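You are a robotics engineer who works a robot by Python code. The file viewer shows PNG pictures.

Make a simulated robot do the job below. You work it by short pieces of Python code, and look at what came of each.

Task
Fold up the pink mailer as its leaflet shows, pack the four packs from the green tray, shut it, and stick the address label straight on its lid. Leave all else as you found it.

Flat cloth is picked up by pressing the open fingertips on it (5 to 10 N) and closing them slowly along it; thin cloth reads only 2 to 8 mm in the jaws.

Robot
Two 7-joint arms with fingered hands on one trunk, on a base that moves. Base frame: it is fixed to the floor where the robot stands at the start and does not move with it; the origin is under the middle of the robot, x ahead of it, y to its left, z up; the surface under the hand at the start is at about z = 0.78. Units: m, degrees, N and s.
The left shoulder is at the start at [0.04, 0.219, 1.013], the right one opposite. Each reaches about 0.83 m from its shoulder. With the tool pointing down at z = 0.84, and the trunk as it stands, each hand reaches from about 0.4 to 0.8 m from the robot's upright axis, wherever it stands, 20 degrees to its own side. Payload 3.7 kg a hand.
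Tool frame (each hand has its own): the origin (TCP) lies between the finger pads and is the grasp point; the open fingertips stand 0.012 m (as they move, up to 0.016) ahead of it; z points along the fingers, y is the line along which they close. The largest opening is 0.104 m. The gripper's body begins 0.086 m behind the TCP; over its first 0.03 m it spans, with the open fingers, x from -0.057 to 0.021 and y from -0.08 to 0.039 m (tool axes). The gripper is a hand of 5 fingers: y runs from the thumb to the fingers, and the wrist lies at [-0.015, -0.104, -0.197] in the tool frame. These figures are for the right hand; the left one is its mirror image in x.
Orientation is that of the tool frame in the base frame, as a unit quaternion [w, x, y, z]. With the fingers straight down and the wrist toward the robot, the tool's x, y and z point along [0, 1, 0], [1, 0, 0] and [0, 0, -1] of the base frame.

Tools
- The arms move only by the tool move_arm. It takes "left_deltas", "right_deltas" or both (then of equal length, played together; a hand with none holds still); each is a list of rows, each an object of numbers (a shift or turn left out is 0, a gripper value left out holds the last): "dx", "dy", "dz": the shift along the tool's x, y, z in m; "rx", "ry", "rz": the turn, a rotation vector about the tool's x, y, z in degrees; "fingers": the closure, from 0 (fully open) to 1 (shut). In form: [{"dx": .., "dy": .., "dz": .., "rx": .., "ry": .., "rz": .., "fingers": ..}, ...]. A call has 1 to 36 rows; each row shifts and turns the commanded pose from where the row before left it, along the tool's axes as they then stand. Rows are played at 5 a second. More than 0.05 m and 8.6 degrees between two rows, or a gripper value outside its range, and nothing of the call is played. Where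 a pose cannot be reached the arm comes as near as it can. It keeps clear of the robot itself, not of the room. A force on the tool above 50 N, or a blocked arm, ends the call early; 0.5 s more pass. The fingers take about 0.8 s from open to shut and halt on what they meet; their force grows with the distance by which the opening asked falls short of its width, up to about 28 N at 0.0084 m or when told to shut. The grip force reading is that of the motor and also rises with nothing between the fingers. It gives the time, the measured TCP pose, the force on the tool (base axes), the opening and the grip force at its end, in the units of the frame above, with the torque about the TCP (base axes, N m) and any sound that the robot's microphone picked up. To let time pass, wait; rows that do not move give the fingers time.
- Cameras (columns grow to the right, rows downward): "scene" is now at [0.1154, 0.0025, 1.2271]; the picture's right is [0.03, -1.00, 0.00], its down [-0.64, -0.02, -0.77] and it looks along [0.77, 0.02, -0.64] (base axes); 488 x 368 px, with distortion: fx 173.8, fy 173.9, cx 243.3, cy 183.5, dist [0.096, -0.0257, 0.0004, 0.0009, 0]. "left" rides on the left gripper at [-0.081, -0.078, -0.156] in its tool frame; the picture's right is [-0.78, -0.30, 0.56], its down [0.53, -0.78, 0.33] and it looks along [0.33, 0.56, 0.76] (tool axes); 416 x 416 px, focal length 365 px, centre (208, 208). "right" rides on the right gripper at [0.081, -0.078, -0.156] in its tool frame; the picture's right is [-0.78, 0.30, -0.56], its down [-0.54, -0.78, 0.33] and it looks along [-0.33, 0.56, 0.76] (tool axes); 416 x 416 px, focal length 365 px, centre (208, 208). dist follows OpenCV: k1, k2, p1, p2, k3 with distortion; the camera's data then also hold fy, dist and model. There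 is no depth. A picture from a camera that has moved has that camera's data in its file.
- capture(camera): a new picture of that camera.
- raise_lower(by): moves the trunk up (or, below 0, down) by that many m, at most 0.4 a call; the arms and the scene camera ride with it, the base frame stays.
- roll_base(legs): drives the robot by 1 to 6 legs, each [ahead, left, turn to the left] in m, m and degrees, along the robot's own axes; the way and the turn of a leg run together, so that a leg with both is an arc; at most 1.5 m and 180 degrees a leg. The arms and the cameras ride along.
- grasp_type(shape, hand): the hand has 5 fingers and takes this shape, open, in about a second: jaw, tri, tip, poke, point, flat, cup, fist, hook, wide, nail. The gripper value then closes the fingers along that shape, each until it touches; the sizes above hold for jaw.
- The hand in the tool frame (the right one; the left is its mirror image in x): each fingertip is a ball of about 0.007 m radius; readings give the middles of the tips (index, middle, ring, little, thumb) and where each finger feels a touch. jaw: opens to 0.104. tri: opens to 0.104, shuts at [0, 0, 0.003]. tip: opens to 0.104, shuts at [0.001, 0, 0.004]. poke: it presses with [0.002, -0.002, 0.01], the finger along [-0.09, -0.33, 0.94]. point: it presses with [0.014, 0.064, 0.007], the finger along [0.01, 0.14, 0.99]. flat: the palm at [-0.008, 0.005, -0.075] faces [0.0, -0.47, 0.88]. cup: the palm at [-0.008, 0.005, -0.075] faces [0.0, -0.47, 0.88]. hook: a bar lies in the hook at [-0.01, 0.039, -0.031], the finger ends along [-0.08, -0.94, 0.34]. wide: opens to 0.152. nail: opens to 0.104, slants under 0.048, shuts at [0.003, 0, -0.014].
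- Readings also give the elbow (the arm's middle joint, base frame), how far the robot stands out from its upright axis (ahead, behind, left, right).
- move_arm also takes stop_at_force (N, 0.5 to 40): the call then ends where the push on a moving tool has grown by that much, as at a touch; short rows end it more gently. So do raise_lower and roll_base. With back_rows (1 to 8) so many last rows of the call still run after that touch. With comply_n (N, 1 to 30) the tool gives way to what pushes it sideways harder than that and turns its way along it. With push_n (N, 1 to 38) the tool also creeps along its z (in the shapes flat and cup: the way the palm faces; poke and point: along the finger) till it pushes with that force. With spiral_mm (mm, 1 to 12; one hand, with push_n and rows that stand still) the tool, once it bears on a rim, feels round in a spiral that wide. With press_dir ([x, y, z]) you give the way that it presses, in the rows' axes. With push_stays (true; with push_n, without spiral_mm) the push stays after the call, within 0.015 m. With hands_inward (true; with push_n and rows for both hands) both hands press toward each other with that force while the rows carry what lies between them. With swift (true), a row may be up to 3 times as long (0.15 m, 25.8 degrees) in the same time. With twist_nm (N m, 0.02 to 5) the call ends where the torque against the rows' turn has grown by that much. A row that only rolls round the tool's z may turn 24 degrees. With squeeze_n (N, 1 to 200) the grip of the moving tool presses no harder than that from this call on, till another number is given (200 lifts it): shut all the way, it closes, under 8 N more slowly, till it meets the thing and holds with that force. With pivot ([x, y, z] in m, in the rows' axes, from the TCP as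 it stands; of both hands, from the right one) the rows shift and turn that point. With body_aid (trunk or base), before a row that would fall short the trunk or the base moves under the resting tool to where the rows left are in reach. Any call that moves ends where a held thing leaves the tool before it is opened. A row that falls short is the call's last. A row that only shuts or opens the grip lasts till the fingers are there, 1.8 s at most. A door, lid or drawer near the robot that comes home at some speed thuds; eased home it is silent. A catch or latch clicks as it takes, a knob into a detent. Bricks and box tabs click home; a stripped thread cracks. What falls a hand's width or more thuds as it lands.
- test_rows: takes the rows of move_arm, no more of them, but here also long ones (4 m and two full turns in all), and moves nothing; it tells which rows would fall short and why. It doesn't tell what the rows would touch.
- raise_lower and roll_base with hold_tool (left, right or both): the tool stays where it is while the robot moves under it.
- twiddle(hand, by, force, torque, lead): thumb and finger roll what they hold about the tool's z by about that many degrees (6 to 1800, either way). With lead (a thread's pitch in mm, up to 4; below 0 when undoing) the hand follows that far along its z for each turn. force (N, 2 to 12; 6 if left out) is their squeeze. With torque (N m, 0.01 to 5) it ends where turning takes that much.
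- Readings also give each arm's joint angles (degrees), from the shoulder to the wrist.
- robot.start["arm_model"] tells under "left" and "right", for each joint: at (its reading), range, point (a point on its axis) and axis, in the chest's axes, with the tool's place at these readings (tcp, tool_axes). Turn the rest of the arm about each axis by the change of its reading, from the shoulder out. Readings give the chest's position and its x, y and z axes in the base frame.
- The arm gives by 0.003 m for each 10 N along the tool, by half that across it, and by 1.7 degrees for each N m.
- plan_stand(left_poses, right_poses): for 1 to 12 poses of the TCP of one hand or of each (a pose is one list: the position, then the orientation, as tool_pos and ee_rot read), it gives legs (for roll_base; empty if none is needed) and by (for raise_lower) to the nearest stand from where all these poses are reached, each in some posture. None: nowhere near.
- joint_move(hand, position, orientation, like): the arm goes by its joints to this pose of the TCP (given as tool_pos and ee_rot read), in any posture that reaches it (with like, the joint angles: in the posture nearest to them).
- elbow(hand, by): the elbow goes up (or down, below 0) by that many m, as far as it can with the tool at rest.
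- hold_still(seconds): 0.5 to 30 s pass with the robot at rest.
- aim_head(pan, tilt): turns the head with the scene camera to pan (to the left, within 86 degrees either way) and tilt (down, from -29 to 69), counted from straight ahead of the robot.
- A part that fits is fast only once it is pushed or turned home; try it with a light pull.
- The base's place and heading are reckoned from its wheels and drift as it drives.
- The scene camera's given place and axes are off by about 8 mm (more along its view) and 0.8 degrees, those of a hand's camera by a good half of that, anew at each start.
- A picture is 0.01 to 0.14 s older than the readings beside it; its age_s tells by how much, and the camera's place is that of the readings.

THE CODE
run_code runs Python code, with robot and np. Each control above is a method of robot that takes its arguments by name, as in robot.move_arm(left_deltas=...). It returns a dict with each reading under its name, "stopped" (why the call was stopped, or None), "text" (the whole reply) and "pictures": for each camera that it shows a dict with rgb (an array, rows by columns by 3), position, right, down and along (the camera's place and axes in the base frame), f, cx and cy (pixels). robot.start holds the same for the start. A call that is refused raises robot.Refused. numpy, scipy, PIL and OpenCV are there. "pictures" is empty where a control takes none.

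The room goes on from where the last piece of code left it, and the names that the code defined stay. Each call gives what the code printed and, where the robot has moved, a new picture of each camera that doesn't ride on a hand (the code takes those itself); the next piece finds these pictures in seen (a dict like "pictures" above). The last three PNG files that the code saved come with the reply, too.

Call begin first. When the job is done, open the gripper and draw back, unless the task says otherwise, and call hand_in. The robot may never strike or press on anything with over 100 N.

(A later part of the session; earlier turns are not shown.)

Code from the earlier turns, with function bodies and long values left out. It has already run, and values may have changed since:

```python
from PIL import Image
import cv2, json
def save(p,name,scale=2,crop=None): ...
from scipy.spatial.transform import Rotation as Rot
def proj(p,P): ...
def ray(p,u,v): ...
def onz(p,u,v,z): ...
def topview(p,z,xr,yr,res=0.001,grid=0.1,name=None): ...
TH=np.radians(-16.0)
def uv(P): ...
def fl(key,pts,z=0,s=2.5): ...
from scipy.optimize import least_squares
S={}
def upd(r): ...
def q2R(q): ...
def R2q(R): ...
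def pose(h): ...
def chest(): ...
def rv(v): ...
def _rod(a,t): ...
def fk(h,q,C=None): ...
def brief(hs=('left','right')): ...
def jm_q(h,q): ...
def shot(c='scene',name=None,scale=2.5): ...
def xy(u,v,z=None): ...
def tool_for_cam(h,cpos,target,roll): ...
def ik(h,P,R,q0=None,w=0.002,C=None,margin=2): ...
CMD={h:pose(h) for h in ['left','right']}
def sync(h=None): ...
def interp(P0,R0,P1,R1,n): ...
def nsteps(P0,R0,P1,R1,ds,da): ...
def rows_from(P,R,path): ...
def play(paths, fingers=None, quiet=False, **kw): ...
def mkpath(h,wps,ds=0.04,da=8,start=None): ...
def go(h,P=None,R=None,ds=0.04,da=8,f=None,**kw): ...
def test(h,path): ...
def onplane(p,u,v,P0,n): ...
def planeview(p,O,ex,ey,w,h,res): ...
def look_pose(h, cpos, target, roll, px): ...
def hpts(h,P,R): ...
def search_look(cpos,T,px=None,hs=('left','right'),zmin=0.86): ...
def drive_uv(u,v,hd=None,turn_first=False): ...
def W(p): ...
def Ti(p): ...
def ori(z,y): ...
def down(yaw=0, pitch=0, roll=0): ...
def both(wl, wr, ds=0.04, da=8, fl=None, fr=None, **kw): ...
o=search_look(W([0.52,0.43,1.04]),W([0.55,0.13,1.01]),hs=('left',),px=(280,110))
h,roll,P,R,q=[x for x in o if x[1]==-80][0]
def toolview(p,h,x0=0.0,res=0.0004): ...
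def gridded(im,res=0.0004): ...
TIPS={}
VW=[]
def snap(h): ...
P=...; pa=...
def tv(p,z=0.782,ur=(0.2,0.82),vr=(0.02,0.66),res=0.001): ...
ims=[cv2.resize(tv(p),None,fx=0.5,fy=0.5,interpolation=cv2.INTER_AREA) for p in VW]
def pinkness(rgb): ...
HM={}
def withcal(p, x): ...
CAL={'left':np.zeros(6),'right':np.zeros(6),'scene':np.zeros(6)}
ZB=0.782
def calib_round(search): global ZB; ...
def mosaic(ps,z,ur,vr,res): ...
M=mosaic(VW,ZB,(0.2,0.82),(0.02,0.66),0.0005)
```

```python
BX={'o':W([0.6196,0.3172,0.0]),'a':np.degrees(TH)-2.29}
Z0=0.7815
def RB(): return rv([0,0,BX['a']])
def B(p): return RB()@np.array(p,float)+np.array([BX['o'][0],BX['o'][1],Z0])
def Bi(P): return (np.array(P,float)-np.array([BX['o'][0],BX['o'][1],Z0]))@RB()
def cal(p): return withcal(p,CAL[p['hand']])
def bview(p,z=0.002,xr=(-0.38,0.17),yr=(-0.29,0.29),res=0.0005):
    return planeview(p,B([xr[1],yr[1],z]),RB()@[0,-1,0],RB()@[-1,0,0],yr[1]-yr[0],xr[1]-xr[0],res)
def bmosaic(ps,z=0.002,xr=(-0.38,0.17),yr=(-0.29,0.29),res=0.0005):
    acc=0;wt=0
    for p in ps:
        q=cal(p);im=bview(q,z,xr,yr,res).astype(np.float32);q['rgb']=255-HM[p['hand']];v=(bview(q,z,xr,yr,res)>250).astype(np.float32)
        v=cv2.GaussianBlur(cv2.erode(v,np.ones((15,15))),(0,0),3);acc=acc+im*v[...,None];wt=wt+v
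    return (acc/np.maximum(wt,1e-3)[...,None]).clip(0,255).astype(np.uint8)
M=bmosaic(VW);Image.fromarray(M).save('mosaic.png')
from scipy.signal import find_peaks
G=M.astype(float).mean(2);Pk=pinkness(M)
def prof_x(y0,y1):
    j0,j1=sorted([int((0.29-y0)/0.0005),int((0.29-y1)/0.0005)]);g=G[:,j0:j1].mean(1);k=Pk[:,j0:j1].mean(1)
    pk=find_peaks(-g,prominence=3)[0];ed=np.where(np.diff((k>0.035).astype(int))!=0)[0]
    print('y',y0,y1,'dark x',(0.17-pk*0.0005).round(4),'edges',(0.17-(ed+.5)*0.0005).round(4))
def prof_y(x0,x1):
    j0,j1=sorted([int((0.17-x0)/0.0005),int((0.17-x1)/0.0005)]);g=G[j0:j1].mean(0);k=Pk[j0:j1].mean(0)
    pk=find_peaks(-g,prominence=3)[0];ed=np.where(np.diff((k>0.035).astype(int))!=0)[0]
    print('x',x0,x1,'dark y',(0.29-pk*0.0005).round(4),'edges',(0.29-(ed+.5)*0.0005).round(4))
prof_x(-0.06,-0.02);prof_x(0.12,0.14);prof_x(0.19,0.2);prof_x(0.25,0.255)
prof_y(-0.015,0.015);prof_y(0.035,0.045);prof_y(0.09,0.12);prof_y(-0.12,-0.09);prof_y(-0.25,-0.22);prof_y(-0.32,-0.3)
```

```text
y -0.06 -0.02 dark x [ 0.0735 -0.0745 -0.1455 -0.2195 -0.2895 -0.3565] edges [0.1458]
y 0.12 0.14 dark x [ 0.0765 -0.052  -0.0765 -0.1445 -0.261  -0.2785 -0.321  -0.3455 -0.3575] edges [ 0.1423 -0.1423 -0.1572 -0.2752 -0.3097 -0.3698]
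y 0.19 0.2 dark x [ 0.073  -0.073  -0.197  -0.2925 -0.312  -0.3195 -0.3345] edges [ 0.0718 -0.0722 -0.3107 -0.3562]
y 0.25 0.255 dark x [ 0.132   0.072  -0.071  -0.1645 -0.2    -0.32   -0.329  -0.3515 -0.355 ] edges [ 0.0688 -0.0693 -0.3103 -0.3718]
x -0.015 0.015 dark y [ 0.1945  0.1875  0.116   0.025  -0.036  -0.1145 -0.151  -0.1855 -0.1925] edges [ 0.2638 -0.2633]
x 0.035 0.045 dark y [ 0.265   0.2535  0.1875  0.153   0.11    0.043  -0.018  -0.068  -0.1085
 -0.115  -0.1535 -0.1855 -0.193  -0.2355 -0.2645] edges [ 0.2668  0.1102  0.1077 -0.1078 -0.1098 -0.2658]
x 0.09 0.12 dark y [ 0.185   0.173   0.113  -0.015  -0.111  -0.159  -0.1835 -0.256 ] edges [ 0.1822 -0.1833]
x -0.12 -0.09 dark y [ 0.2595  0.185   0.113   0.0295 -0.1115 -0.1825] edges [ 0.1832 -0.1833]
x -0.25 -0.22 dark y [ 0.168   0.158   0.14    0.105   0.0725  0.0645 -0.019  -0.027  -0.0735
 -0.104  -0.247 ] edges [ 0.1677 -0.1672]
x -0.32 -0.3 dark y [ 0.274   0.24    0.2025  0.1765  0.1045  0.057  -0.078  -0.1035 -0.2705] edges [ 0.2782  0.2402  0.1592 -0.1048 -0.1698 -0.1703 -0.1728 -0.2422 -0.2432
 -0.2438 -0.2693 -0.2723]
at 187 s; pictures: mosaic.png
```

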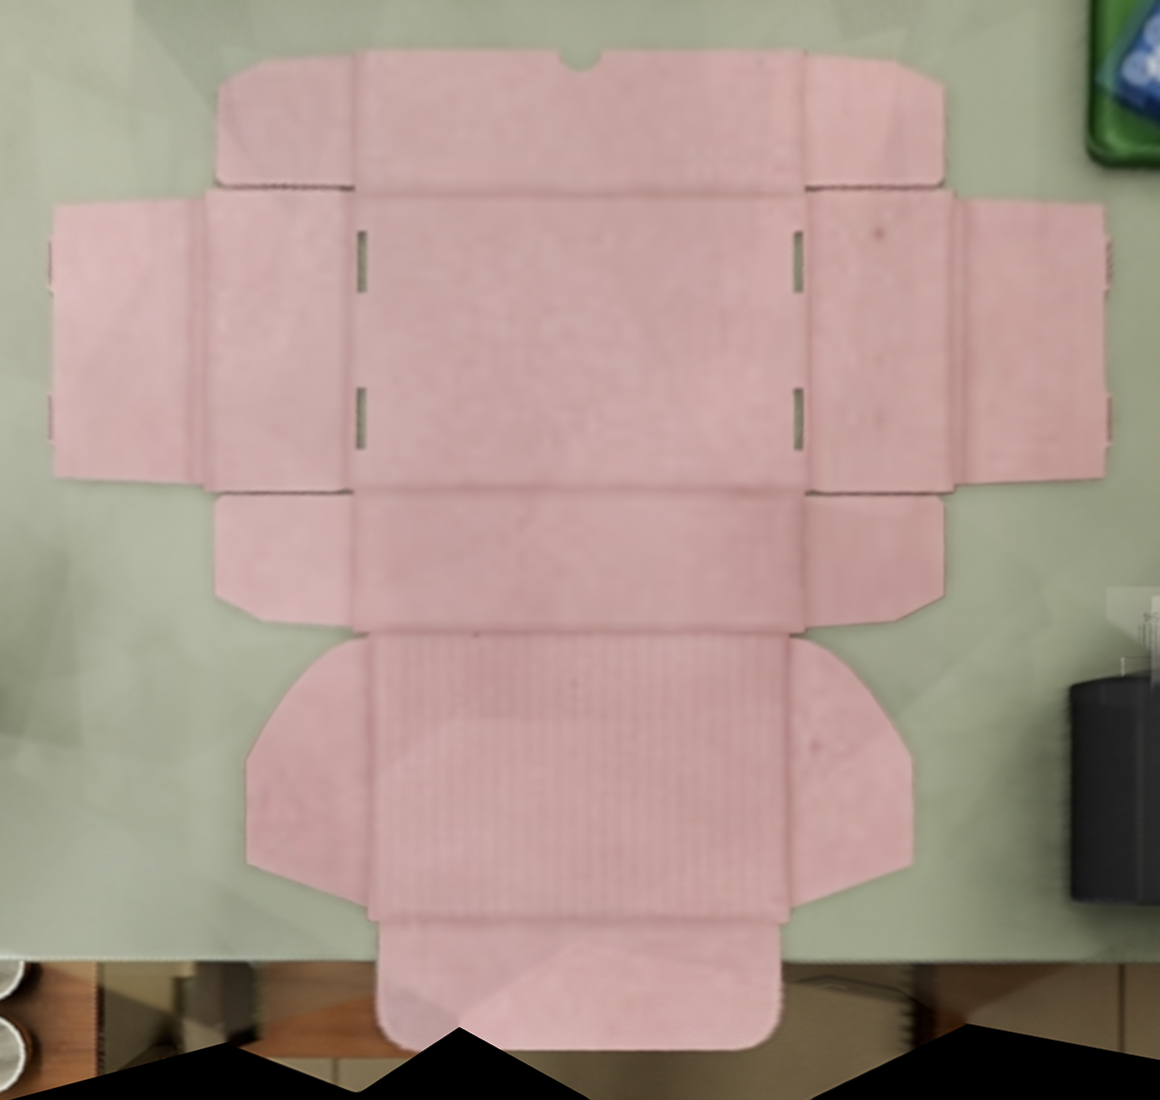

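```python
ZM=0.001
PAN={}
def addp(n,par,hp,out,poly): PAN[n]=dict(par=par,hp=np.array([*hp,ZM]),ax=np.cross([*out,0],[0,0,1.0]),out=np.array([*out,0.]),poly=np.array([[x,y,ZM] for x,y in poly]))
addp('floor',None,(0,0),(1,0),[(.074,.115),(.074,-.115),(-.074,-.115),(-.074,.115)])
for s,n in[(1,'F'),(-1,'B')]:
    addp(n,'floor',(s*.074,0),(s,0),[(s*.074,.112),(s*.1455,.112),(s*.1455,-.112),(s*.074,-.112)])
    for t,m in[(1,'L'),(-1,'R')]:
        addp('e'+n+m,n,(0,t*.112),(0,t),[(s*.078,t*.112),(s*.078,t*.182),(s*.128,t*.182),(s*.140,t*.158),(s*.1425,t*.112)])
addp('lid','B',(-.1455,0),(-1,0),[(-.1455,.1045),(-.2895,.1045),(-.2895,-.1045),(-.1455,-.1045)])
addp('tuck','lid',(-.2895,0),(-1,0),[(-.2895,.101),(-.338,.101),(-.350,.095),(-.355,.083),(-.355,-.083),(-.350,-.095),(-.338,-.101),(-.2895,-.101)])
for t,m in[(1,'L'),(-1,'R')]:
    addp('w'+m,'lid',(0,t*.1045),(0,t),[(-.149,t*.1045),(-.154,t*.123),(-.177,t*.146),(-.21,t*.167),(-.262,t*.167),(-.283,t*.1045)])
    addp('s'+m,'floor',(0,t*.115),(0,t),[(.075,t*.115),(.075,t*.1865),(-.075,t*.1865),(-.075,t*.115)])
    addp('r'+m,'s'+m,(0,t*.1865),(0,t),[(.071,t*.1865),(.071,t*.1935),(-.071,t*.1935),(-.071,t*.1865)])
    addp('i'+m,'r'+m,(0,t*.1935),(0,t),[(.071,t*.1935),(.068,t*.263),(-.068,t*.263),(-.071,t*.1935)])
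ANG={n:0.0 for n in PAN}
def ptf(n,A):
    if n=='floor': return np.eye(3),np.zeros(3)
    p=PAN[n];Rp,tp=ptf(p['par'],A);Ri=_rod(p['ax'],np.radians(A[n]))
    return Rp@Ri,Rp@(p['hp']-Ri@p['hp'])+tp
def ppt(n,flat,A=None,**kw):
    A=dict(ANG if A is None else A,**kw);R,t=ptf(n,A);f=np.array(flat,float);return f@R.T+t
def ppoly(n,A): return ppt(n,PAN[n]['poly'],A)
def Bm(P): return np.asarray(P,float)@RB().T+np.array([BX['o'][0],BX['o'][1],Z0])
def overlay(p,A=None,scale=2.5,names=None,pts=None,col=(0,0,255)):
    A=ANG if A is None else A
    im=np.array(Image.fromarray(p['rgb']).resize((int(p['rgb'].shape[1]*scale),int(p['rgb'].shape[0]*scale)),Image.LANCZOS));ov=im.copy()
    for n in names or PAN:
        P=Bm(ppoly(n,A));P=np.vstack([np.linspace(P[i],P[(i+1)%len(P)],8) for i in range(len(P))])
        U=(proj(p,P)+0.5)*scale-0.5
        for a,b in zip(U[:-1],U[1:]):
            if np.isfinite(a).all() and np.isfinite(b).all() and abs(a).max()<5000 and abs(b).max()<5000: cv2.line(ov,tuple(int(v) for v in a*8),tuple(int(v) for v in b*8),col,1,cv2.LINE_AA,3)
    if pts is not None:
        for U in (proj(p,np.array(pts))+0.5)*scale-0.5:
            if np.isfinite(U).all(): cv2.circle(ov,(int(U[0]),int(U[1])),4,(255,0,0),1)
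    return cv2.addWeighted(ov,0.6,im,0.4,0)
# hand model (right; mirrored in x for left): chains of (x,y,z,r)
def _fing(x0,mcp,pip,dip,tip): return [(x0,*mcp,.009),((x0+tip[0])/2,*pip,.009),(tip[0],*dip,.008),(*tip,.0072)]
CURL=[_fing(-.008,(.036,-.084),(.033,-.032),(.005,-.033),(-.009,-.004,-.047)),_fing(-.028,(.033,-.088),(.028,-.040),(.002,-.041),(-.025,-.008,-.056)),_fing(-.047,(.028,-.094),(.024,-.050),(.002,-.048),(-.037,-.008,-.062))]
def _th(mcp,ip,tip,xm=.012): return [(.008,-.027,-.098,.016),(xm,*mcp,.012),((xm+tip[0])/2,*ip,.009),(*tip,.0075)]
SH={'poke':CURL+[_fing(.012,(.036,-.082),(.023,-.034),(.013,-.009),(.002,.002,.004)),_th((-.040,-.052),(-.014,-.025),(.011,.002,-.039))],
    'point':CURL+[_fing(.012,(.036,-.082),(.059,-.040),(.068,-.015),(.014,.066,-.001)),_th((-.008,-.058),(.022,-.031),(.018,.034,-.028),.02)],
    'nail':CURL+[_fing(.012,(.036,-.082),(.055,-.038),(.038,-.015),(.002,.021,-.013)),_th((-.047,-.054),(-.042,-.019),(.002,-.021,-.014))],
    'tip1':CURL+[_fing(.012,(.036,-.082),(.027,-.034),(.014,-.010),(.001,.006,.004)),_th((-.028,-.048),(-.014,-.016),(0,-.007,.003))],
    'tip0':CURL+[_fing(.012,(.036,-.082),(.052,-.036),(.058,-.011),(.001,.057,.003)),_th((-.048,-.053),(-.055,-.019),(0,-.059,.002))],
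    'jaw0':[_fing(.012,(.036,-.082),(.052,-.036),(.058,-.011),(.006,.059,.003)),_fing(-.008,(.036,-.084),(.064,-.041),(.066,-.013),(-.011,.059,.004)),_fing(-.028,(.033,-.088),(.058,-.044),(.064,-.018),(-.028,.06,0)),_fing(-.047,(.028,-.094),(.048,-.056),(.056,-.036),(-.043,.057,-.019)),_th((-.048,-.053),(-.055,-.019),(0,-.06,.002))],
    'jaw1':[_fing(.012,(.036,-.082),(.021,-.034),(.012,-.010),(.006,.005,.004)),_fing(-.008,(.036,-.084),(.034,-.031),(.018,-.008),(-.011,.005,.004)),_fing(-.028,(.033,-.088),(.030,-.038),(.018,-.014),(-.027,.006,0)),_fing(-.047,(.028,-.094),(.026,-.050),(.018,-.028),(-.042,.008,-.012)),_th((-.028,-.048),(-.014,-.016),(0,-.007,.003))]}
BODY=[[(x,.028,-.09,.016),(x*.8-.003,-.02,-.125,.018),(x*.5-.008,-.05,-.15,.025)] for x in(.008,-.017,-.042)]+[[(-.015,-.055,-.152,.038),(-.015,-.078,-.165,.042),(-.015,-.104,-.197,.05)],[(.0,-.085,-.17,.012),(.086,-.086,-.168,.022)]]
def hspheres(h,shape):
    if isinstance(shape,tuple):
        a,b,t=shape;ch=[np.array(x)*(1-t)+np.array(y)*t for x,y in zip(SH[a],SH[b])]
    else: ch=SH[shape]
    out=[];lab=[]
    for k,c in enumerate(list(ch)+BODY):
        c=np.array(c,float)
        for i in range(len(c)-1):
            n=max(2,int(np.linalg.norm(c[i+1,:3]-c[i,:3])/0.008));out.append(np.linspace(c[i],c[i+1],n+1));lab+=[f'c{k}s{i}' if k<len(ch) else ['palm','palm','palm','wrist','cam'][k-len(ch)]]*(n+1)
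    out=np.vstack(out)
    if h=='left': out[:,0]*=-1
    return out,lab
def poly_dist(Q,n,A):
    R,t=ptf(n,A);L=(Q-t)@R;po=PAN[n]['poly'][:,:2];a=po;b=np.roll(po,-1,0);e=b-a
    d=L[:,None,:2]-a[None];tt=np.clip((d*e).sum(2)/(e*e).sum(1),0,1);de=np.linalg.norm(d-tt[...,None]*e,axis=2).min(1)
    cr=e[None,:,0]*d[...,1]-e[None,:,1]*d[...,0];ins=(cr>=0).all(1)|(cr<=0).all(1)
    return np.hypot(np.where(ins,0,de),L[:,2]-ZM)-0.001
def world_sph(h,shape,P,R,q=None):
    s,lab=hspheres(h,shape);Q=s[:,:3]@R.T+P;r=s[:,3]
    if q is not None:
        pts=fk(h,q)[2];fa=np.linspace(pts[5],pts[3],12);Q=np.vstack([Q,fa]);r=np.r_[r,np.full(12,0.05)];lab=lab+['arm']*12
    return Q,r,lab
def clear(h,shape,P,R,A=None,q=None,lim=0.012):
    A=ANG if A is None else A;Q,r,lab=world_sph(h,shape,P,R,q);Qb=Bi(Q);o={}
    for n in PAN:
        d=poly_dist(Qb,n,A)-r;i=d.argmin()
        if d[i]<lim:o[n]=(round(float(d[i])*1000),lab[i])
    d=Qb[:,2]-r;i=d.argmin()
    if d[i]<lim:o['table']=(round(float(d[i])*1000),lab[i])
    return o
def hh(sl,Pl,Rl,sr,Pr,Rr,ql=None,qr=None):
    a,ra,la=world_sph('left',sl,Pl,Rl,ql);b,rb,lb=world_sph('right',sr,Pr,Rr,qr)
    d=np.linalg.norm(a[:,None]-b[None],axis=2)-ra[:,None]-rb[None];i,j=np.unravel_index(d.argmin(),d.shape);return round(float(d[i,j])*1000),la[i],lb[j]
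def dn(yaw=0,pitch=0,roll=0):   # as down(), in the box frame
    return RB()@rv([0,0,yaw])@rv([roll,0,0])@rv([0,-pitch,0])@np.array([[0,1,0],[1,0,0],[0,0,-1.]]).T
def tips(h): 
    P,R=pose(h);return np.array(S[h+'_fingertips'])@R.T+P
def shape(h,s): upd(robot.grasp_type(shape=s,hand=h))
def touch(h,d,n=2.0,step=0.002,**kw):
    P,R=CMD[h];d=np.array(d,float)
    return play({h:mkpath(h,[(P+d,R)],ds=step)},stop_at_force=n,**kw)
shape('right','poke');shape('left','poke')
go('right',B([0.0,-0.06,0.08]),dn(40,10),quiet=True)
go('right',B([0.0,-0.06,0.025]),None,quiet=True)
touch('right',[0,0,-0.025],n=2);print(S['text']);print(Bi(tips('right')[0]))
```

```text
t 197.0 stopped stopped in row 9 (right hand): the force on the tool changed by as much as was asked; the commanded pose now lies on the row's line, as far along as the tool got base [0.011, 0.1887, -6.7] chest z 1.1322 out [0.707, 0.362, 0.522, 0.364]
  right [0.6668, 0.0777, 0.7932] [0.049, 0.559, 0.825, 0.069] F [0.3, -0.5, 1.7] gap 0.0 q [63.1, 15.9, -70.6, 61.1, 47.7, -41.7, 19.6]
  >> right_touch: [[0.0047, 0.0033, 0.0104], -, -, -, -] | right joints allow a turn about the tool's z of: [90.0, -40.0] | stopped in row 9 (right hand): the force on the tool changed by as much as was asked; the commanded pose now lies on the row's line, as far along as the tool got
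t: 197.0
left_tool_pos: [0.6461, 0.4393, 1.0005]
left_ee_rot: [0.002, 0.927, 0.375, -0.002]
left_ft_force: [-0.5, 0.6, -0.1]
left_wrist_torque: [-0.03, -0.02, 0.01]
left_finger_gap: 0.0001
left_grip_force: 0.0
left_shape: poke
left_fingertips: [[-0.0023, 0.0012, 0.0031], [0.0087, -0.0027, -0.0467], [0.0246, -0.0069, -0.0551], [0.0368, -0.0092, -0.061], [-0.0061, -0.0025, -0.0406]]
left_joint angles: [74.0, 48.0, -46.4, 69.5, 83.3, -80.9, -24.5]
left_elbow: [0.3217, 0.599, 1.0863]
right_tool_pos: [0.6668, 0.0777, 0.7932]
right_ee_rot: [0.049, 0.559, 0.825, 0.069]
right_ft_force: [0.3, -0.5, 1.7]
right_wrist_torque: [0.01, -0.01, 0.01]
right_finger_gap: 0.0
right_grip_force: 0.1
right_shape: poke
right_fingertips: [[0.0021, -0.0001, 0.0029], [-0.0094, -0.004, -0.0471], [-0.0252, -0.0073, -0.0551], [-0.037, -0.0085, -0.0622], [0.0059, -0.0038, -0.0415]]
right_touch: [[0.0047, 0.0033, 0.0104], -, -, -, -]
right_joint angles: [63.1, 15.9, -70.6, 61.1, 47.7, -41.7, 19.6]
right_elbow: [0.291, -0.1374, 0.9988]
right joints allow a turn about the tool's z of: [90.0, -40.0]
trunk travel left (down, up): [-0.369, 0.102]
robot x, y, heading: [0.011, 0.1887, -6.7]
stands out: [0.707, 0.362, 0.522, 0.364]
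chest position: [0.0136, 0.1875, 1.1322]
chest axes: [[0.9927, -0.1204, -0.0028], [0.1204, 0.9927, -0.0013], [0.0029, 0.0009, 1.0]]
head pan, tilt: [2.9, 42.1]
stopped in row 9 (right hand): the force on the tool changed by as much as was asked; the commanded pose now lies on the row's line, as far along as the tool got
[ 0.00125344 -0.05681913  0.00881689]
at 197 s; pictures: scene
```

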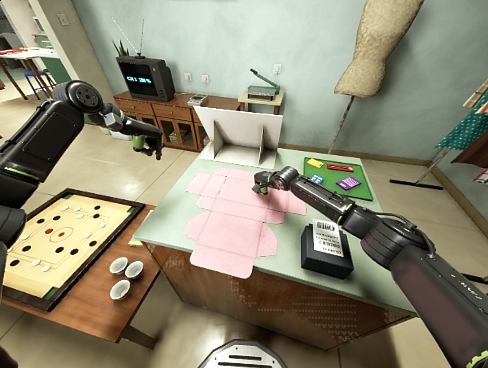

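```python
go('right',B([0.0,-0.08,0.08]),None,quiet=True)
TIP={'poke':np.array([0.002,0.001,0.0035]),'point':np.array([0.0137,0.066,-0.001])}
def mir(h,v): v=np.array(v,float);return v*[-1,1,1] if h=='left' else v
def at(h,sh,p,R): return B(p)-R@mir(h,TIP[sh] if isinstance(sh,str) else sh),R
res=[]
for sh in ['poke','point']:
  for yw in [-45,-60,-75,-90,-105]:
    for pt in [0,15,30,45]:
      for rl in [-30,0,30]:
        P,R=at('left',sh,[0.01,0.08,0.0088],dn(yw,pt,rl))
        c=clear('left',sh,P,R,lim=0.008)
        if any(v[1]!='c3s2' for v in c.values()): continue
        q,e1_,e2_=ik('left',P,R,[60,30,-40,60,60,-60,0])
        if e1_>0.002: continue
        mx=0
        for a in range(60,160,5):
            c=clear('left',sh,P,R,dict(ANG,B=a),q,lim=0.003)
            if any(k in c for k in('lid','wL','tuck','eBL','B')): break
            mx=a
        res.append((mx,sh,yw,pt,rl,q.round(),c))
for r_ in sorted(res,key=lambda x:-x[0])[:15]: print(r_)
```

```text
(75, 'point', -75, 0, 30, array([  63.,   15.,  -40.,   31.,   80.,  -58., -103.]), {'floor': (-1, 'c3s2'), 'wL': (-5, 'wrist'), 'table': (1, 'c3s2')})
(65, 'point', -60, 15, 30, array([  55.,   21.,  -44.,   41.,   96.,  -47., -101.]), {'floor': (-1, 'c3s2'), 'wL': (2, 'wrist'), 'table': (1, 'c3s2')})
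(0, 'poke', -45, 0, 30, array([ 60.,  16., -60.,  56.,  45., -44., -30.]), {'floor': (-1, 'c3s2'), 'lid': (-41, 'arm'), 'tuck': (-38, 'arm'), 'wL': (-38, 'arm'), 'table': (1, 'c3s2')})
(0, 'poke', -45, 15, 0, array([ 71.,   5., -48.,   8., 101., -54., -80.]), {'floor': (-1, 'c3s2'), 'lid': (-4, 'cam'), 'wL': (-13, 'arm'), 'table': (1, 'c3s2')})
(0, 'poke', -45, 15, 30, array([ 54.,  21., -54.,  59.,  62., -32., -50.]), {'floor': (-1, 'c3s2'), 'lid': (-14, 'cam'), 'tuck': (1, 'arm'), 'wL': (-46, 'arm'), 'table': (1, 'c3s2')})
(0, 'poke', -45, 30, 0, array([ 63.,   7., -18.,  13.,  92., -56., -93.]), {'floor': (0, 'c3s2'), 'wL': (-18, 'cam'), 'table': (2, 'c3s2')})
(0, 'poke', -45, 30, 30, array([ 48.,  21., -45.,  53., 101., -29., -94.]), {'floor': (0, 'c3s2'), 'wL': (-41, 'wrist'), 'table': (2, 'c3s2')})
(0, 'poke', -60, 0, 30, array([ 59.,  16., -53.,  51.,  63., -45., -61.]), {'floor': (-1, 'c3s2'), 'lid': (-17, 'cam'), 'tuck': (-11, 'arm'), 'wL': (-30, 'arm'), 'table': (1, 'c3s2')})
(0, 'poke', -60, 15, 30, array([ 56.,  17., -46.,  46.,  88., -43., -89.]), {'floor': (-1, 'c3s2'), 'wL': (-32, 'arm'), 'table': (1, 'c3s2')})
(0, 'poke', -60, 30, 30, array([  57.,   13.,  -35.,   28.,  109.,  -54., -121.]), {'floor': (0, 'c3s2'), 'wL': (1, 'arm'), 'table': (2, 'c3s2')})
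(0, 'poke', -75, 0, 30, array([ 62.,  12., -48.,  39.,  79., -53., -92.]), {'floor': (-1, 'c3s2'), 'lid': (2, 'cam'), 'wL': (-18, 'arm'), 'table': (1, 'c3s2')})
(0, 'poke', -75, 15, 30, array([  69.,    5.,  -33.,    8.,   94.,  -62., -126.]), {'floor': (-1, 'c3s2'), 'wL': (-18, 'arm'), 'table': (1, 'c3s2')})
(0, 'point', -45, 0, 0, array([ 68.,  10., -37.,  20.,  70., -64., -63.]), {'floor': (0, 'c3s2'), 'wL': (0, 'cam'), 'table': (2, 'c3s2')})
(0, 'point', -45, 0, 30, array([ 55.,  27., -57.,  68.,  47., -46., -31.]), {'floor': (-1, 'c3s2'), 'lid': (-3, 'wrist'), 'tuck': (1, 'wrist'), 'wL': (-26, 'wrist'), 'table': (1, 'c3s2')})
(0, 'point', -45, 15, 0, array([ 59.,  15., -30.,  28.,  82., -59., -74.]), {'floor': (0, 'c3s2'), 'wL': (-6, 'cam'), 'table': (2, 'c3s2')})
at 198 s; pictures: scene
```

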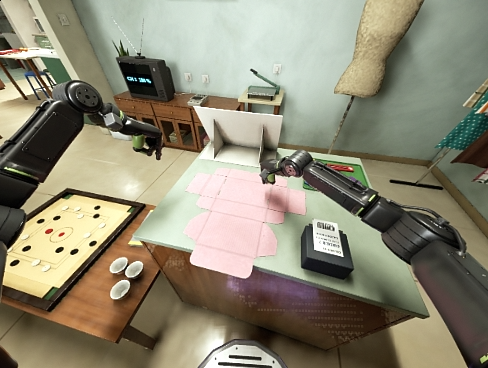

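```python
GX=dict(BX)   # fixed table frame G = first blank frame
def G(p): return rv([0,0,GX['a']])@np.array(p,float)+np.array([GX['o'][0],GX['o'][1],Z0])
def Gi(P): return (np.array(P,float)-np.array([GX['o'][0],GX['o'][1],Z0]))@rv([0,0,GX['a']])
def dg(yaw=0,pitch=0,roll=0): return rv([0,0,GX['a']])@rv([0,0,yaw])@rv([roll,0,0])@rv([0,-pitch,0])@np.array([[0,1,0],[1,0,0],[0,0,-1.]]).T
def setB(x,y,a): BX['o']=G([x,y,0]);BX['a']=GX['a']+a
def getB(): g=Gi([BX['o'][0],BX['o'][1],Z0]);return np.array([g[0],g[1],BX['a']-GX['a']])
from scipy.ndimage import distance_transform_edt, map_coordinates
def flat_sdf(names=None):
    r=0.0005;m=np.zeros((1600,1600),np.uint8)
    for n in names or PAN:
        cv2.fillPoly(m,[np.round(((PAN[n]['poly'][:,[1,0]]+[0.4,0.5])/r)*8).astype(np.int32)],1,cv2.LINE_8,3)
    m=cv2.morphologyEx(m,cv2.MORPH_CLOSE,np.ones((9,9),np.uint8))
    return (distance_transform_edt(1-m)-distance_transform_edt(m))*r
SDF=flat_sdf()
def sdf(xy_,D=None): return map_coordinates(SDF if D is None else D,[(xy_[:,0]+0.5)/0.0005,(xy_[:,1]+0.4)/0.0005],order=1,mode='nearest')
def pink_edges(p,th=None):
    k=pinkness(p['rgb']);g=p['rgb'].astype(float).mean(2)
    K=cv2.resize(k,None,fx=4,fy=4,interpolation=cv2.INTER_CUBIC);Gg=cv2.resize(g,None,fx=4,fy=4)
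    b=cv2.resize((p['rgb'][...,2].astype(float)/(p['rgb'][...,1]+1.0)),None,fx=4,fy=4)
    m=((K>(th or 0.025))&(Gg>90)&(b>0.88)).astype(np.uint8)
    cs,_=cv2.findContours(m,cv2.RETR_EXTERNAL,cv2.CHAIN_APPROX_NONE)
    U=np.vstack([c[:,0] for c in cs if cv2.contourArea(c)>3000])[::3]
    dark=cv2.erode(Gg,np.ones((17,17)))[U[:,1],U[:,0]]<85
    U=U[~dark];return (U+0.5)/4-0.5
def rays(p,U):
    x=(U[:,0]-p['cx'])/p['f'];y=(U[:,1]-p['cy'])/p.get('fy',p['f'])
    if p.get('dist') is not None:
        k1,k2,p1,p2,k3=p['dist'];xd,yd=x,y
        for _ in range(25):
            r2=x*x+y*y;s=1+k1*r2+k2*r2**2;x,y=(xd-2*p1*x*y-p2*(r2+2*x*x))/s,(yd-p1*(r2+2*y*y)-2*p2*x*y)/s
    return np.c_[x,y,np.ones(len(x))]
def backz(p,d,z):
    D=d@np.array([p['right'],p['down'],p['along']]);o=np.array(p['position']);return o+D*((z-o[2])/D[:,2])[:,None]
def scene():
    p=robot.capture(camera='scene')['pictures']['scene'];p['hand']='scene';return p
both([(G([-0.1,0.3,0.2]),dg(-40,0))],[(G([-0.1,-0.3,0.2]),dg(40,0))],quiet=True)
ps=scene();U=pink_edges(ps);d=rays(ps,U)
def f(x): 
    return np.r_[sdf(Bi(backz(withcal(ps,x[:6]),d,0.783)))*1000-x[6],x[:3]/0.008*3,x[3:6]/0.014*3]
s=least_squares(f,np.zeros(7),loss='soft_l1',f_scale=2,x_scale=[.001]*6+[1]);s=least_squares(f,s.x,loss='cauchy',f_scale=1.5,x_scale=[.001]*6+[1])
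print(s.x.round(4),np.median(abs(f(s.x))),len(U));CAL['scene']=s.x[:6]
Image.fromarray(overlay(cal(ps),scale=4)[560:1200,600:1500]).save('o.png')
```

```text
[-3.9000e-03  2.2000e-03 -7.8000e-03 -3.0000e-04 -1.8000e-03 -4.5000e-03
 -1.0866e+00] 1.4491446607527703 517
at 200 s; pictures: scene, o.png
```

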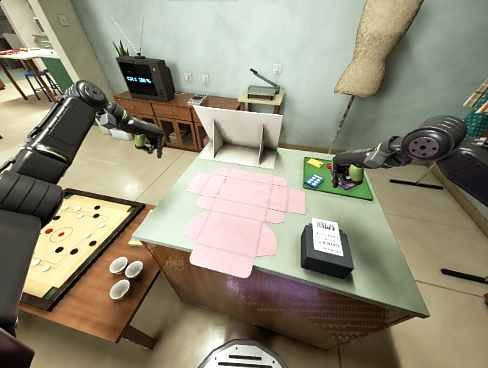

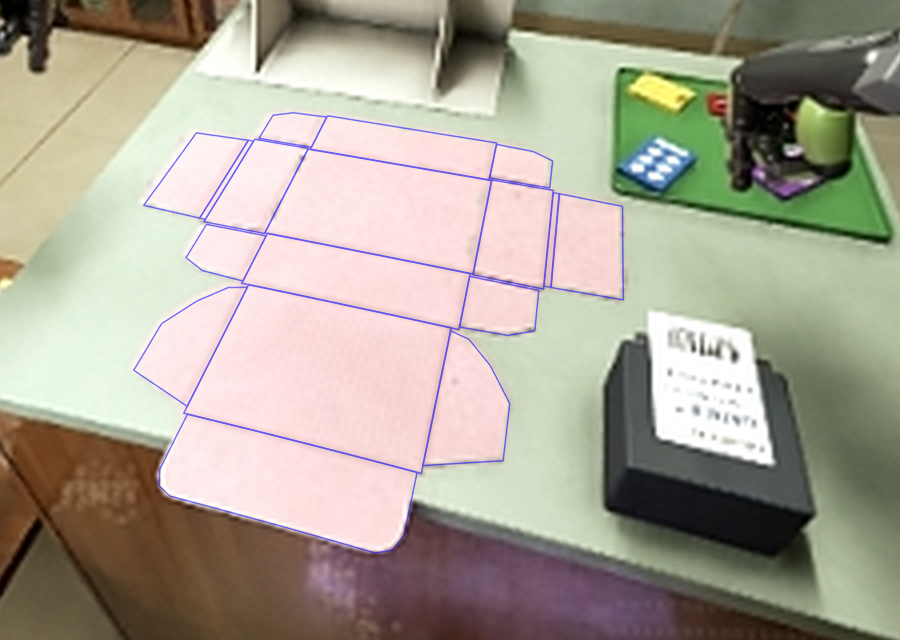

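```python
def fit_flat(p,D=None):
    U=pink_edges(p);Pg=Gi(backz(cal(p),rays(p,U),0.783))[:,:2];b0=getB()
    def f(x):
        a=np.radians(x[2]);L=(Pg-x[:2])@np.array([[np.cos(a),-np.sin(a)],[np.sin(a),np.cos(a)]]);return sdf(L,D)*1000+1.0
    s=least_squares(f,b0,loss='soft_l1',f_scale=3,x_scale=[.001,.001,.3]);s=least_squares(f,s.x,loss='cauchy',f_scale=1.5,x_scale=[.001,.001,.3])
    setB(*s.x);print('blank',s.x.round(4),'res',np.median(abs(f(s.x))).round(2),len(U));return s.x
def atG(h,sh,p,R): return G(p)-R@mir(h,TIP[sh] if isinstance(sh,str) else sh),R
def tipG(h,i=0): return Gi(tips(h)[i]).round(4)
def drag(pl,pr,Rl,Rr,c,shift,ang,n=3.0,lift=True):
    # pl,pr: table-frame xy of the fingertips; the motion turns about c by ang and shifts
    pl,pr,c,shift=[np.array([*v,0.]) for v in(pl,pr,c,shift)]
    zt=np.array([0,0,1.])
    both([atG('left','poke',pl+zt*0.04,Rl),atG('left','poke',pl+zt*0.012,Rl)],[atG('right','poke',pr+zt*0.04,Rr),atG('right','poke',pr+zt*0.012,Rr)],quiet=True)
    play({h:[CMD[h]]*6 for h in CMD},push_n=n,quiet=True)
    print('pressed',tipG('left'),tipG('right'),S['left_ft_force'],S['right_ft_force'])
    N=int(max(abs(ang)/2.5,np.linalg.norm(shift)/0.006,2));paths={}
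    for h,p,R in[('left',pl,Rl),('right',pr,Rr)]:
        paths[h]=[atG(h,'poke',c+rv([0,0,ang*(i+1)/N])@(p-c)+shift*(i+1)/N+zt*0.012,R) for i in range(N)]
    play(paths,push_n=n,quiet=True);print('dragged',tipG('left'),tipG('right'),S['left_ft_force'],S['right_ft_force'],S['stopped'])
    b=getB();o=c+rv([0,0,ang])@(np.array([b[0],b[1],0])-c)+shift;setB(o[0],o[1],b[2]+ang);print('expected',getB().round(4))
    sync()
    if lift: both([(CMD['left'][0]+[0,0,0.04],Rl)],[(CMD['right'][0]+[0,0,0.04],Rr)],quiet=True)
Rl,Rr=dg(-35,15),dg(35,15)
both([atG('left','poke',[-0.05,0.1,0.12],Rl)],[atG('right','poke',[-0.05,-0.1,0.12],Rr)],quiet=True)
drag((-0.05,0.095),(-0.05,-0.095),Rl,Rr,(0,0),(-0.06,0.08),0)
ps=scene();fit_flat(ps);Image.fromarray(overlay(cal(ps),scale=4)[500:1300,450:1500]).save('o.png')
```

```text
pressed [-0.0501  0.096   0.009 ] [-0.0521 -0.0958  0.0095] [-0.6, -0.5, 3.1] [-0.5, -1.1, 3.7]
dragged [-0.1129  0.1762  0.0076] [-0.1111 -0.0163  0.0096] [0.8, -1.1, 1.5] [-0.8, -0.9, 4.0] None
expected [-0.06  0.08  0.  ]
blank [-0.0219  0.0305  5.1722] res 1.65 312
at 210 s; pictures: scene, o.png
```

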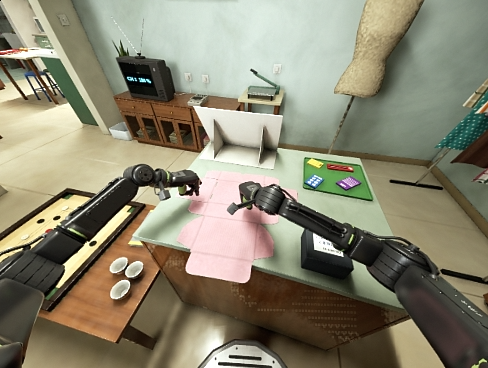

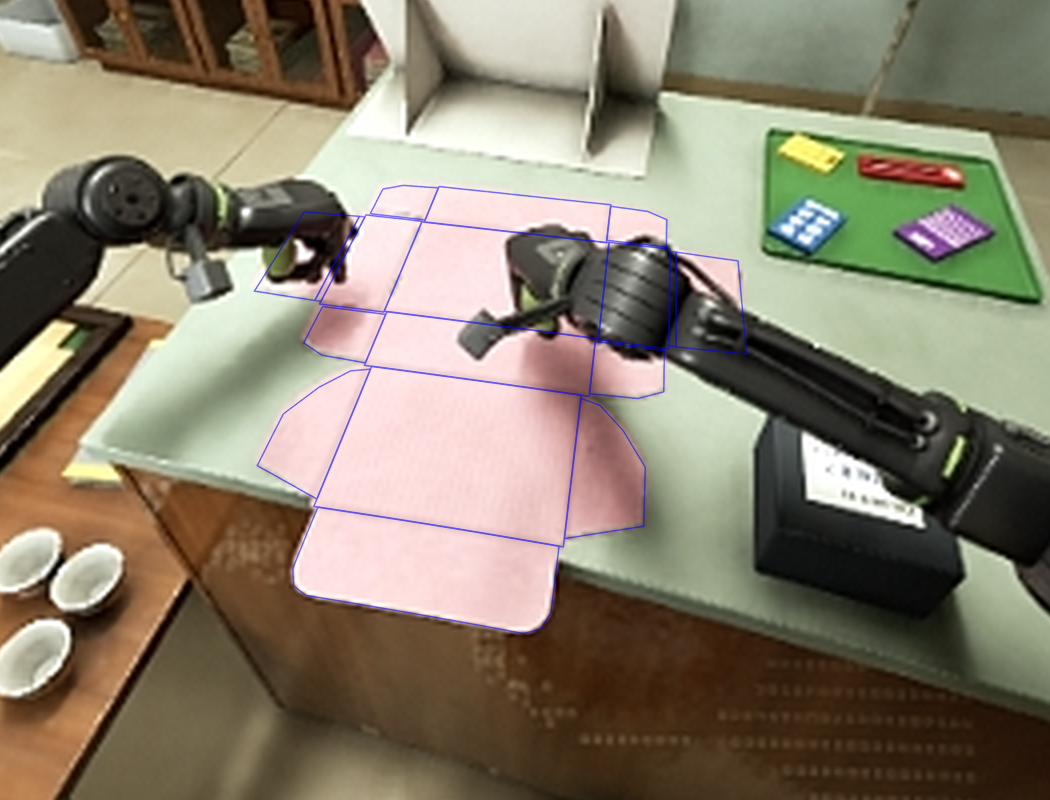

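```python
TIP['flat']=np.array([-0.0105,0.101,-0.015])
both([(CMD['left'][0]+[0,0,0.05],dg(-40,-5))],[(CMD['right'][0]+[0,0,0.05],dg(40,-5))],quiet=True)
both([(CMD['left'][0]-CMD['left'][1][:,1]*0.1,None)],[(CMD['right'][0]-CMD['right'][1][:,1]*0.1,None)],quiet=True)
shape('left','flat');shape('right','flat')
def drag(pl,pr,Rl,Rr,c,shift,ang,n=3.0,lift=True,sh='flat',fi=1):
    pl,pr,c,shift=[np.array([*v,0.]) for v in(pl,pr,c,shift)]
    zt=np.array([0,0,1.]);pd=[float(v) for v in Rr.T@[0,0,-1]]
    both([atG('left',sh,pl+zt*0.04,Rl),atG('left',sh,pl+zt*0.012,Rl)],[atG('right',sh,pr+zt*0.04,Rr),atG('right',sh,pr+zt*0.012,Rr)],quiet=True)
    play({h:[CMD[h]]*6 for h in CMD},push_n=n,press_dir=pd,quiet=True)
    print('pressed',tipG('left',fi),tipG('right',fi),S['left_ft_force'],S['right_ft_force'],S.get('left_touch'),S.get('right_touch'))
    N=int(max(abs(ang)/2.5,np.linalg.norm(shift)/0.006,2));paths={}
    for h,p,R in[('left',pl,Rl),('right',pr,Rr)]:
        paths[h]=[atG(h,sh,c+rv([0,0,ang*(i+1)/N])@(p-c)+shift*(i+1)/N+zt*0.012,R) for i in range(N)]
    play(paths,push_n=n,press_dir=pd,quiet=True);print('dragged',tipG('left',fi),tipG('right',fi),S['left_ft_force'],S['right_ft_force'],S['stopped'])
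    b=getB();o=c+rv([0,0,ang])@(np.array([b[0],b[1],0])-c)+shift;setB(o[0],o[1],b[2]+ang);print('expected',getB().round(4))
    sync()
    if lift: both([(CMD['left'][0]+[0,0,0.04],Rl)],[(CMD['right'][0]+[0,0,0.04],Rr)],quiet=True)
def upd(r):
    for k in ('left_touch','right_touch'): S.pop(k,None)
    for k,v in r.items():
        if k not in('pictures','text'): S[k]=v
    S['text']=r.get('text')
    if r.get('pictures'): S['pics']=r['pictures']
    return r
Rl,Rr=dg(-40,-5),dg(40,-5)
c=Gi(B([-0.065,0,0]))[:2]
drag(c+[0,0.1],c+[0,-0.1],Rl,Rr,c,np.array([-0.125,0.08])-c,0)
ps=scene();fit_flat(ps);Image.fromarray(overlay(cal(ps),scale=4)[500:1300,450:1500]).save('o.png')
```

```text
pressed [-0.0808  0.1189  0.0073] [-0.0844 -0.0711  0.0063] [-0.1, 0.5, 0.1] [-0.1, -0.7, 0.3] None [None, [-0.0102, 0.1075, -0.014], None, None, None]
dragged [-0.1188  0.1742  0.0072] [-0.1209 -0.0193  0.0073] [-0.4, -1.3, 3.8] [-0.3, -1.6, 3.4] None
expected [-0.0603  0.0859  5.1722]
blank [-0.0351  0.0482  4.0454] res 2.22 350
at 222 s; pictures: scene, o.png
```

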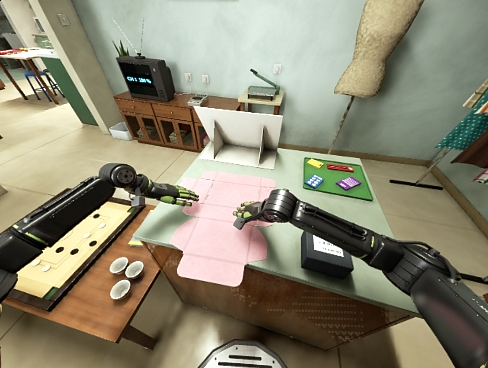

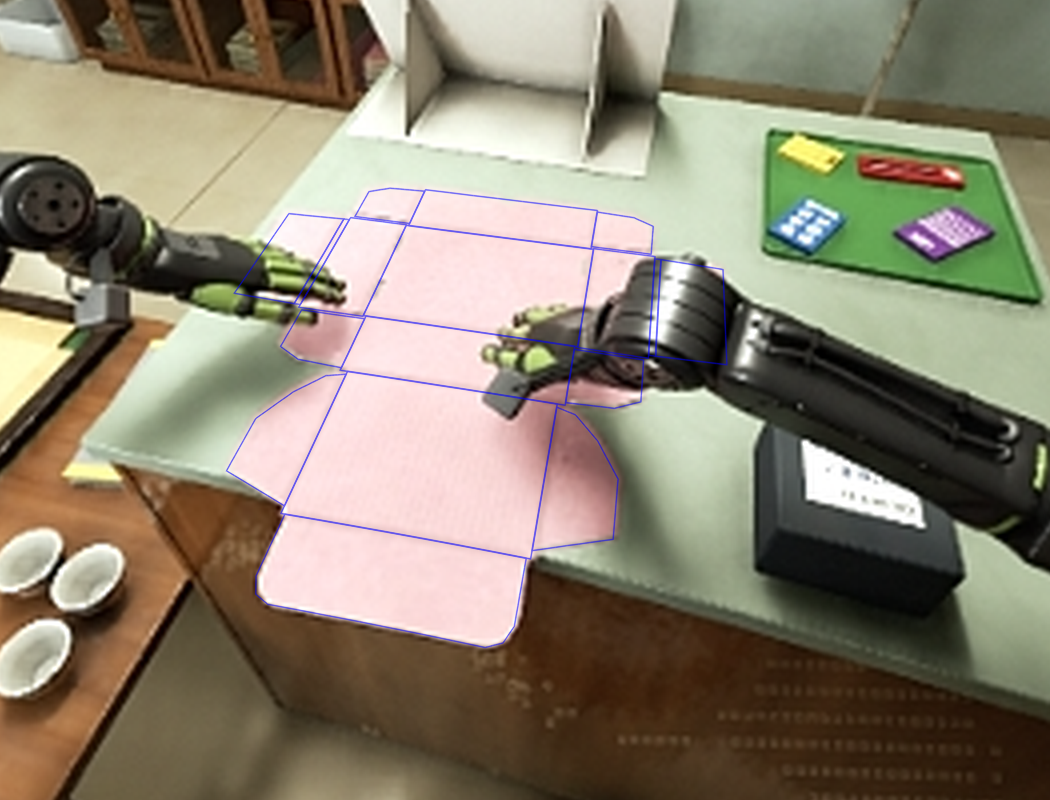

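```python
def drag(pl,pr,Rl,Rr,c,shift,ang,n=3.0,lift=True,sh='flat',fi=1,z=0.009):
    pl,pr,c,shift=[np.array([*v,0.]) for v in(pl,pr,c,shift)]
    zt=np.array([0,0,1.]);pd=[float(v) for v in Rr.T@[0,0,-1]]
    both([atG('left',sh,pl+zt*0.04,Rl),atG('left',sh,pl+zt*z,Rl)],[atG('right',sh,pr+zt*0.04,Rr),atG('right',sh,pr+zt*z,Rr)],quiet=True)
    play({h:[CMD[h]]*12 for h in CMD},push_n=n,press_dir=pd,quiet=True)
    print('pressed',tipG('left',fi),tipG('right',fi),S['left_ft_force'],S['right_ft_force'],S.get('left_touch'),S.get('right_touch'))
    N=int(max(abs(ang)/2.0,np.linalg.norm(shift)/0.004,2));paths={}
    for h,p,R in[('left',pl,Rl),('right',pr,Rr)]:
        paths[h]=[atG(h,sh,c+rv([0,0,ang*(i+1)/N])@(p-c)+shift*(i+1)/N+zt*z,R) for i in range(N)]
    play(paths,push_n=n,press_dir=pd,quiet=True);print('dragged',tipG('left',fi),tipG('right',fi),S['left_ft_force'],S['right_ft_force'],S['stopped'])
    b=getB();o=c+rv([0,0,ang])@(np.array([b[0],b[1],0])-c)+shift;setB(o[0],o[1],b[2]+ang);print('expected',getB().round(4))
    sync()
    if lift: both([(CMD['left'][0]+[0,0,0.04],Rl)],[(CMD['right'][0]+[0,0,0.04],Rr)],quiet=True)
c=Gi(B([-0.065,0,0]))[:2]
drag(c+[0,0.1],c+[0,-0.1],Rl,Rr,c,np.array([-0.125,0.08])-c,0,n=5)
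ps=scene();fit_flat(ps);print(S['left_fingertips'],S['right_fingertips'])
```

```text
pressed [-0.0946  0.1375  0.0068] [-0.0937 -0.0517  0.0073] [-0.5, 0.0, 5.2] [1.0, 1.0, 2.2] [None, [0.0112, 0.1071, -0.0145], None, None, None] [None, [-0.0099, 0.1062, -0.0162], None, None, None]
dragged [-0.1186  0.1745  0.0062] [-0.1185 -0.0159  0.0061] [1.1, -2.0, 4.0] [-0.2, -1.8, 5.8] None
expected [-0.0602  0.0846  4.0454]
blank [-0.0418  0.0564  3.9536] res 2.91 370
[[-0.0123, 0.0956, -0.0238], [0.0115, 0.1045, -0.0165], [0.0328, 0.0979, -0.0249], [0.0555, 0.0746, -0.0362], [-0.0405, 0.0559, -0.0475]] [[0.012, 0.0981, -0.0262], [-0.0104, 0.1037, -0.0172], [-0.0328, 0.0971, -0.0248], [-0.0552, 0.0763, -0.0355], [0.0396, 0.0561, -0.0476]]
at 230 s; pictures: scene
```

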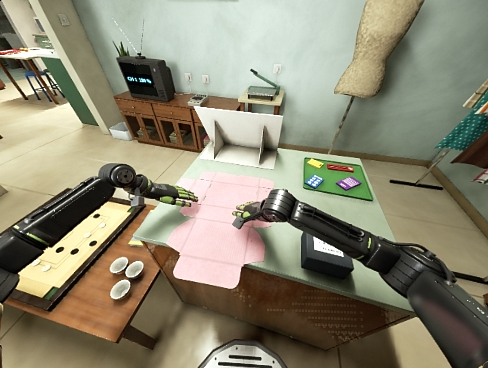

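```python
both([(CMD['left'][0]+[0,0,0.05],None)],[(CMD['right'][0]+[0,0,0.05],None)],quiet=True)
shape('left','poke');shape('right','poke')
def BG(p): return Gi(B([p[0],p[1],0]))[:2]     # blank xy -> table xy
def edge_push(h,pts,R,n=2.0,ds=0.005,lift=0.04,z=0.0085):
    pd=[float(v) for v in R.T@[0,0,-1]];pts=np.array(pts,float)
    play({h:mkpath(h,[atG(h,'poke',[*pts[0],0.05],R)])+interp(*atG(h,'poke',[*pts[0],0.05],R),*atG(h,'poke',[*pts[0],z],R),4)},quiet=True)
    play({h:[CMD[h]]*5},push_n=n,press_dir=pd,quiet=True);print('down',tipG(h),S[h+'_ft_force'])
    play({h:mkpath(h,[atG(h,'poke',[*p,z],R) for p in pts[1:]],ds=ds)},push_n=n,press_dir=pd,quiet=True);print('end',tipG(h),S[h+'_ft_force'],S['stopped'])
    sync(h)
    if lift: go(h,CMD[h][0]+[0,0,lift],R,quiet=True)
go('left',*atG('left','poke',[-0.12,0.2,0.12],dg(-40,15)),quiet=True)
s0=BG([0.0765,-0.1865]);sh_=np.array([-0.128,0.083])-BG([-0.065,0]);print(s0,sh_)
go('right',*atG('right','poke',[*s0,0.1],dg(25,15)),quiet=True)
edge_push('right',[s0+[0.008,-0.008],s0,s0+sh_],dg(25,15))
ps=scene();fit_flat(ps);print(BG([-0.065,0]));Image.fromarray(overlay(cal(ps),scale=4)[500:1300,450:1500]).save('o.png')
```

```text
[ 0.04732865 -0.12442712] [-0.02130641  0.03112723]
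down [ 0.054  -0.1298  0.0059] [-0.2, 0.6, 2.3]
end [ 0.0254 -0.0907  0.0045] [0.0, -1.1, 2.3] None
blank [-0.0678  0.0912  3.4517] res 2.37 396
[-0.13269931  0.08729727]
at 242 s; pictures: scene, o.png
```

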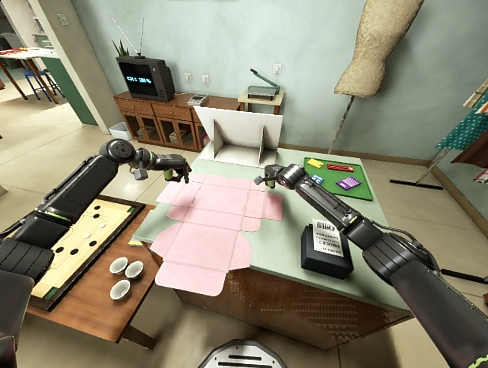

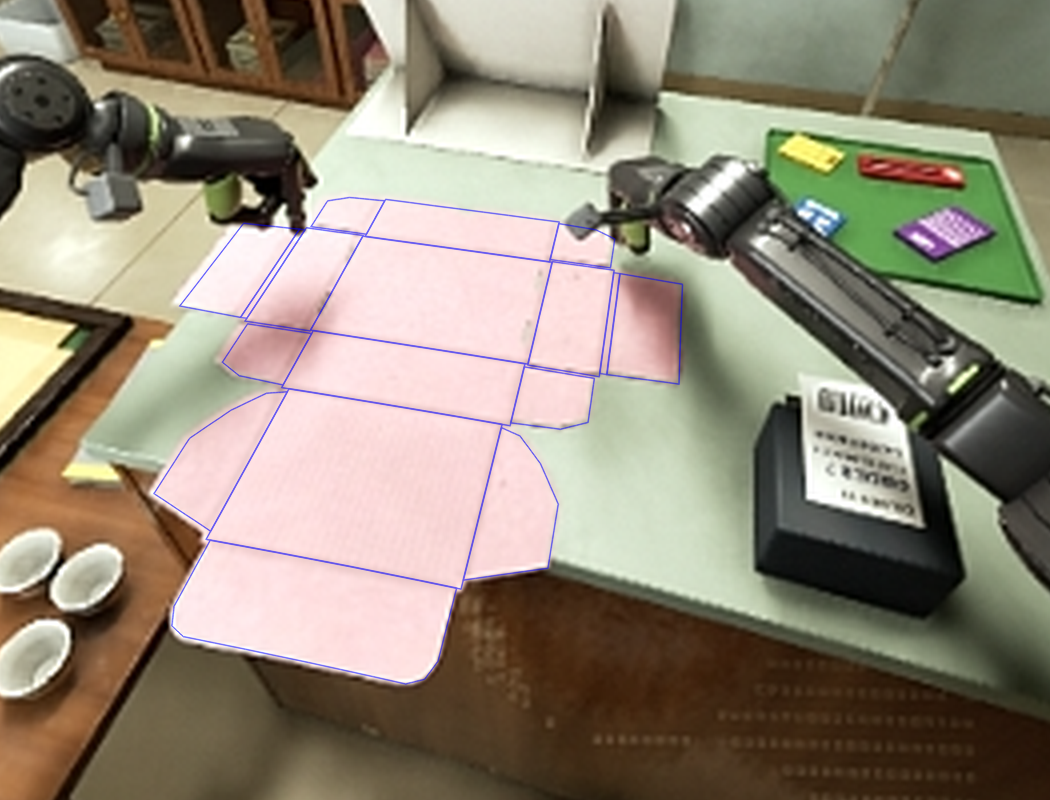

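```python
def pivot_turn(cb,seat,back,ang,Rl,Rr,n=2.0,hp='left',hq='right',z=0.0075,lift=0.05):
    c=BG(cb);s0=BG(seat);s1=BG(np.array(seat)+back);pd=[float(v) for v in Rr.T@[0,0,-1]];RR={'left':Rl,'right':Rr}
    wp={hp:[atG(hp,'poke',[*c,0.06],RR[hp]),atG(hp,'poke',[*c,z+0.0015],RR[hp])],hq:[atG(hq,'poke',[*s1,0.06],RR[hq]),atG(hq,'poke',[*s1,z],RR[hq])]}
    both(wp['left'][:1],wp['right'][:1],quiet=True);both(wp['left'][1:],wp['right'][1:],ds=0.015,quiet=True)
    play({h:[CMD[h]]*7 for h in CMD},push_n=n,press_dir=pd,quiet=True);print('down',tipG('left'),tipG('right'),S['left_ft_force'],S['right_ft_force'])
    N=int(abs(ang)/2.3)+1
    arc=[s1+(s0-s1)*t for t in(.5,1)]+[c+rv([0,0,ang*(i+1)/N])[:2,:2]@(s0-c) for i in range(N)]
    play({hq:[atG(hq,'poke',[*p,z],RR[hq]) for p in arc],hp:[CMD[hp]]*len(arc)},push_n=n,press_dir=pd,quiet=True)
    print('end',tipG('left'),tipG('right'),S['left_ft_force'],S['right_ft_force'],S['stopped'])
    b=getB();o=c+rv([0,0,ang])[:2,:2]@(b[:2]-c);setB(o[0],o[1],b[2]+ang);print('expected',getB().round(4));sync()
    both([(CMD['left'][0]+[0,0,lift],Rl)],[(CMD['right'][0]+[0,0,lift],Rr)],quiet=True)
Rl,Rr=dg(-50,10),dg(35,10)
c=BG([-0.062,0]);s0=BG([-0.0765,-0.1865])
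for a in range(0,80,15):
    p=c+rv([0,0,a])[:2,:2]@(s0-c);L=atG('left','poke',[*c,0.008],Rl);Rg=atG('right','poke',[*p,0.008],Rr)
    ql,el,_=ik('left',*L);qr,er,_=ik('right',*Rg);print(a,p.round(3),round(el,3),round(er,3),hh('poke',*L,'poke',*Rg,ql,qr))
```

```text
0 [-0.133 -0.1  ] 0.0 0.0 (128, 'c3s0', 'c3s0')
15 [-0.084 -0.094] 0.0 0.0 (131, 'c3s0', 'palm')
30 [-0.039 -0.076] 0.0 0.0 (131, 'palm', 'cam')
45 [ 0.    -0.047] 0.0 0.0 (96, 'palm', 'cam')
60 [ 0.031 -0.009] 0.0 0.0 (63, 'palm', 'cam')
75 [0.05  0.036] 0.0 0.01 (39, 'palm', 'cam')
at 242 s; pictures: none, as the robot has not moved
```

```python
pivot_turn([-0.062,0],[-0.0765,-0.1865],[-0.008,-0.006],65,Rl,Rr)
ps=scene();fit_flat(ps);print(BG([-0.065,0]));Image.fromarray(overlay(cal(ps),scale=4)[500:1300,450:1500]).save('o.png')
```

```text
down [-0.132   0.0894  0.0099] [-0.1426 -0.1087  0.0063] [-0.3, -0.4, 2.8] [-0.2, 0.9, 1.4]
end [-0.1325  0.091   0.0086] [0.0376 0.0037 0.0047] [1.0, -1.0, 2.3] [-1.5, -1.7, 1.7] None
expected [-0.1069  0.1451 68.4517]
blank [-5.06000e-02  1.56600e-01  5.69434e+01] res 21.07 426
[-0.08602227  0.10208845]
at 255 s; pictures: scene, o.png
```

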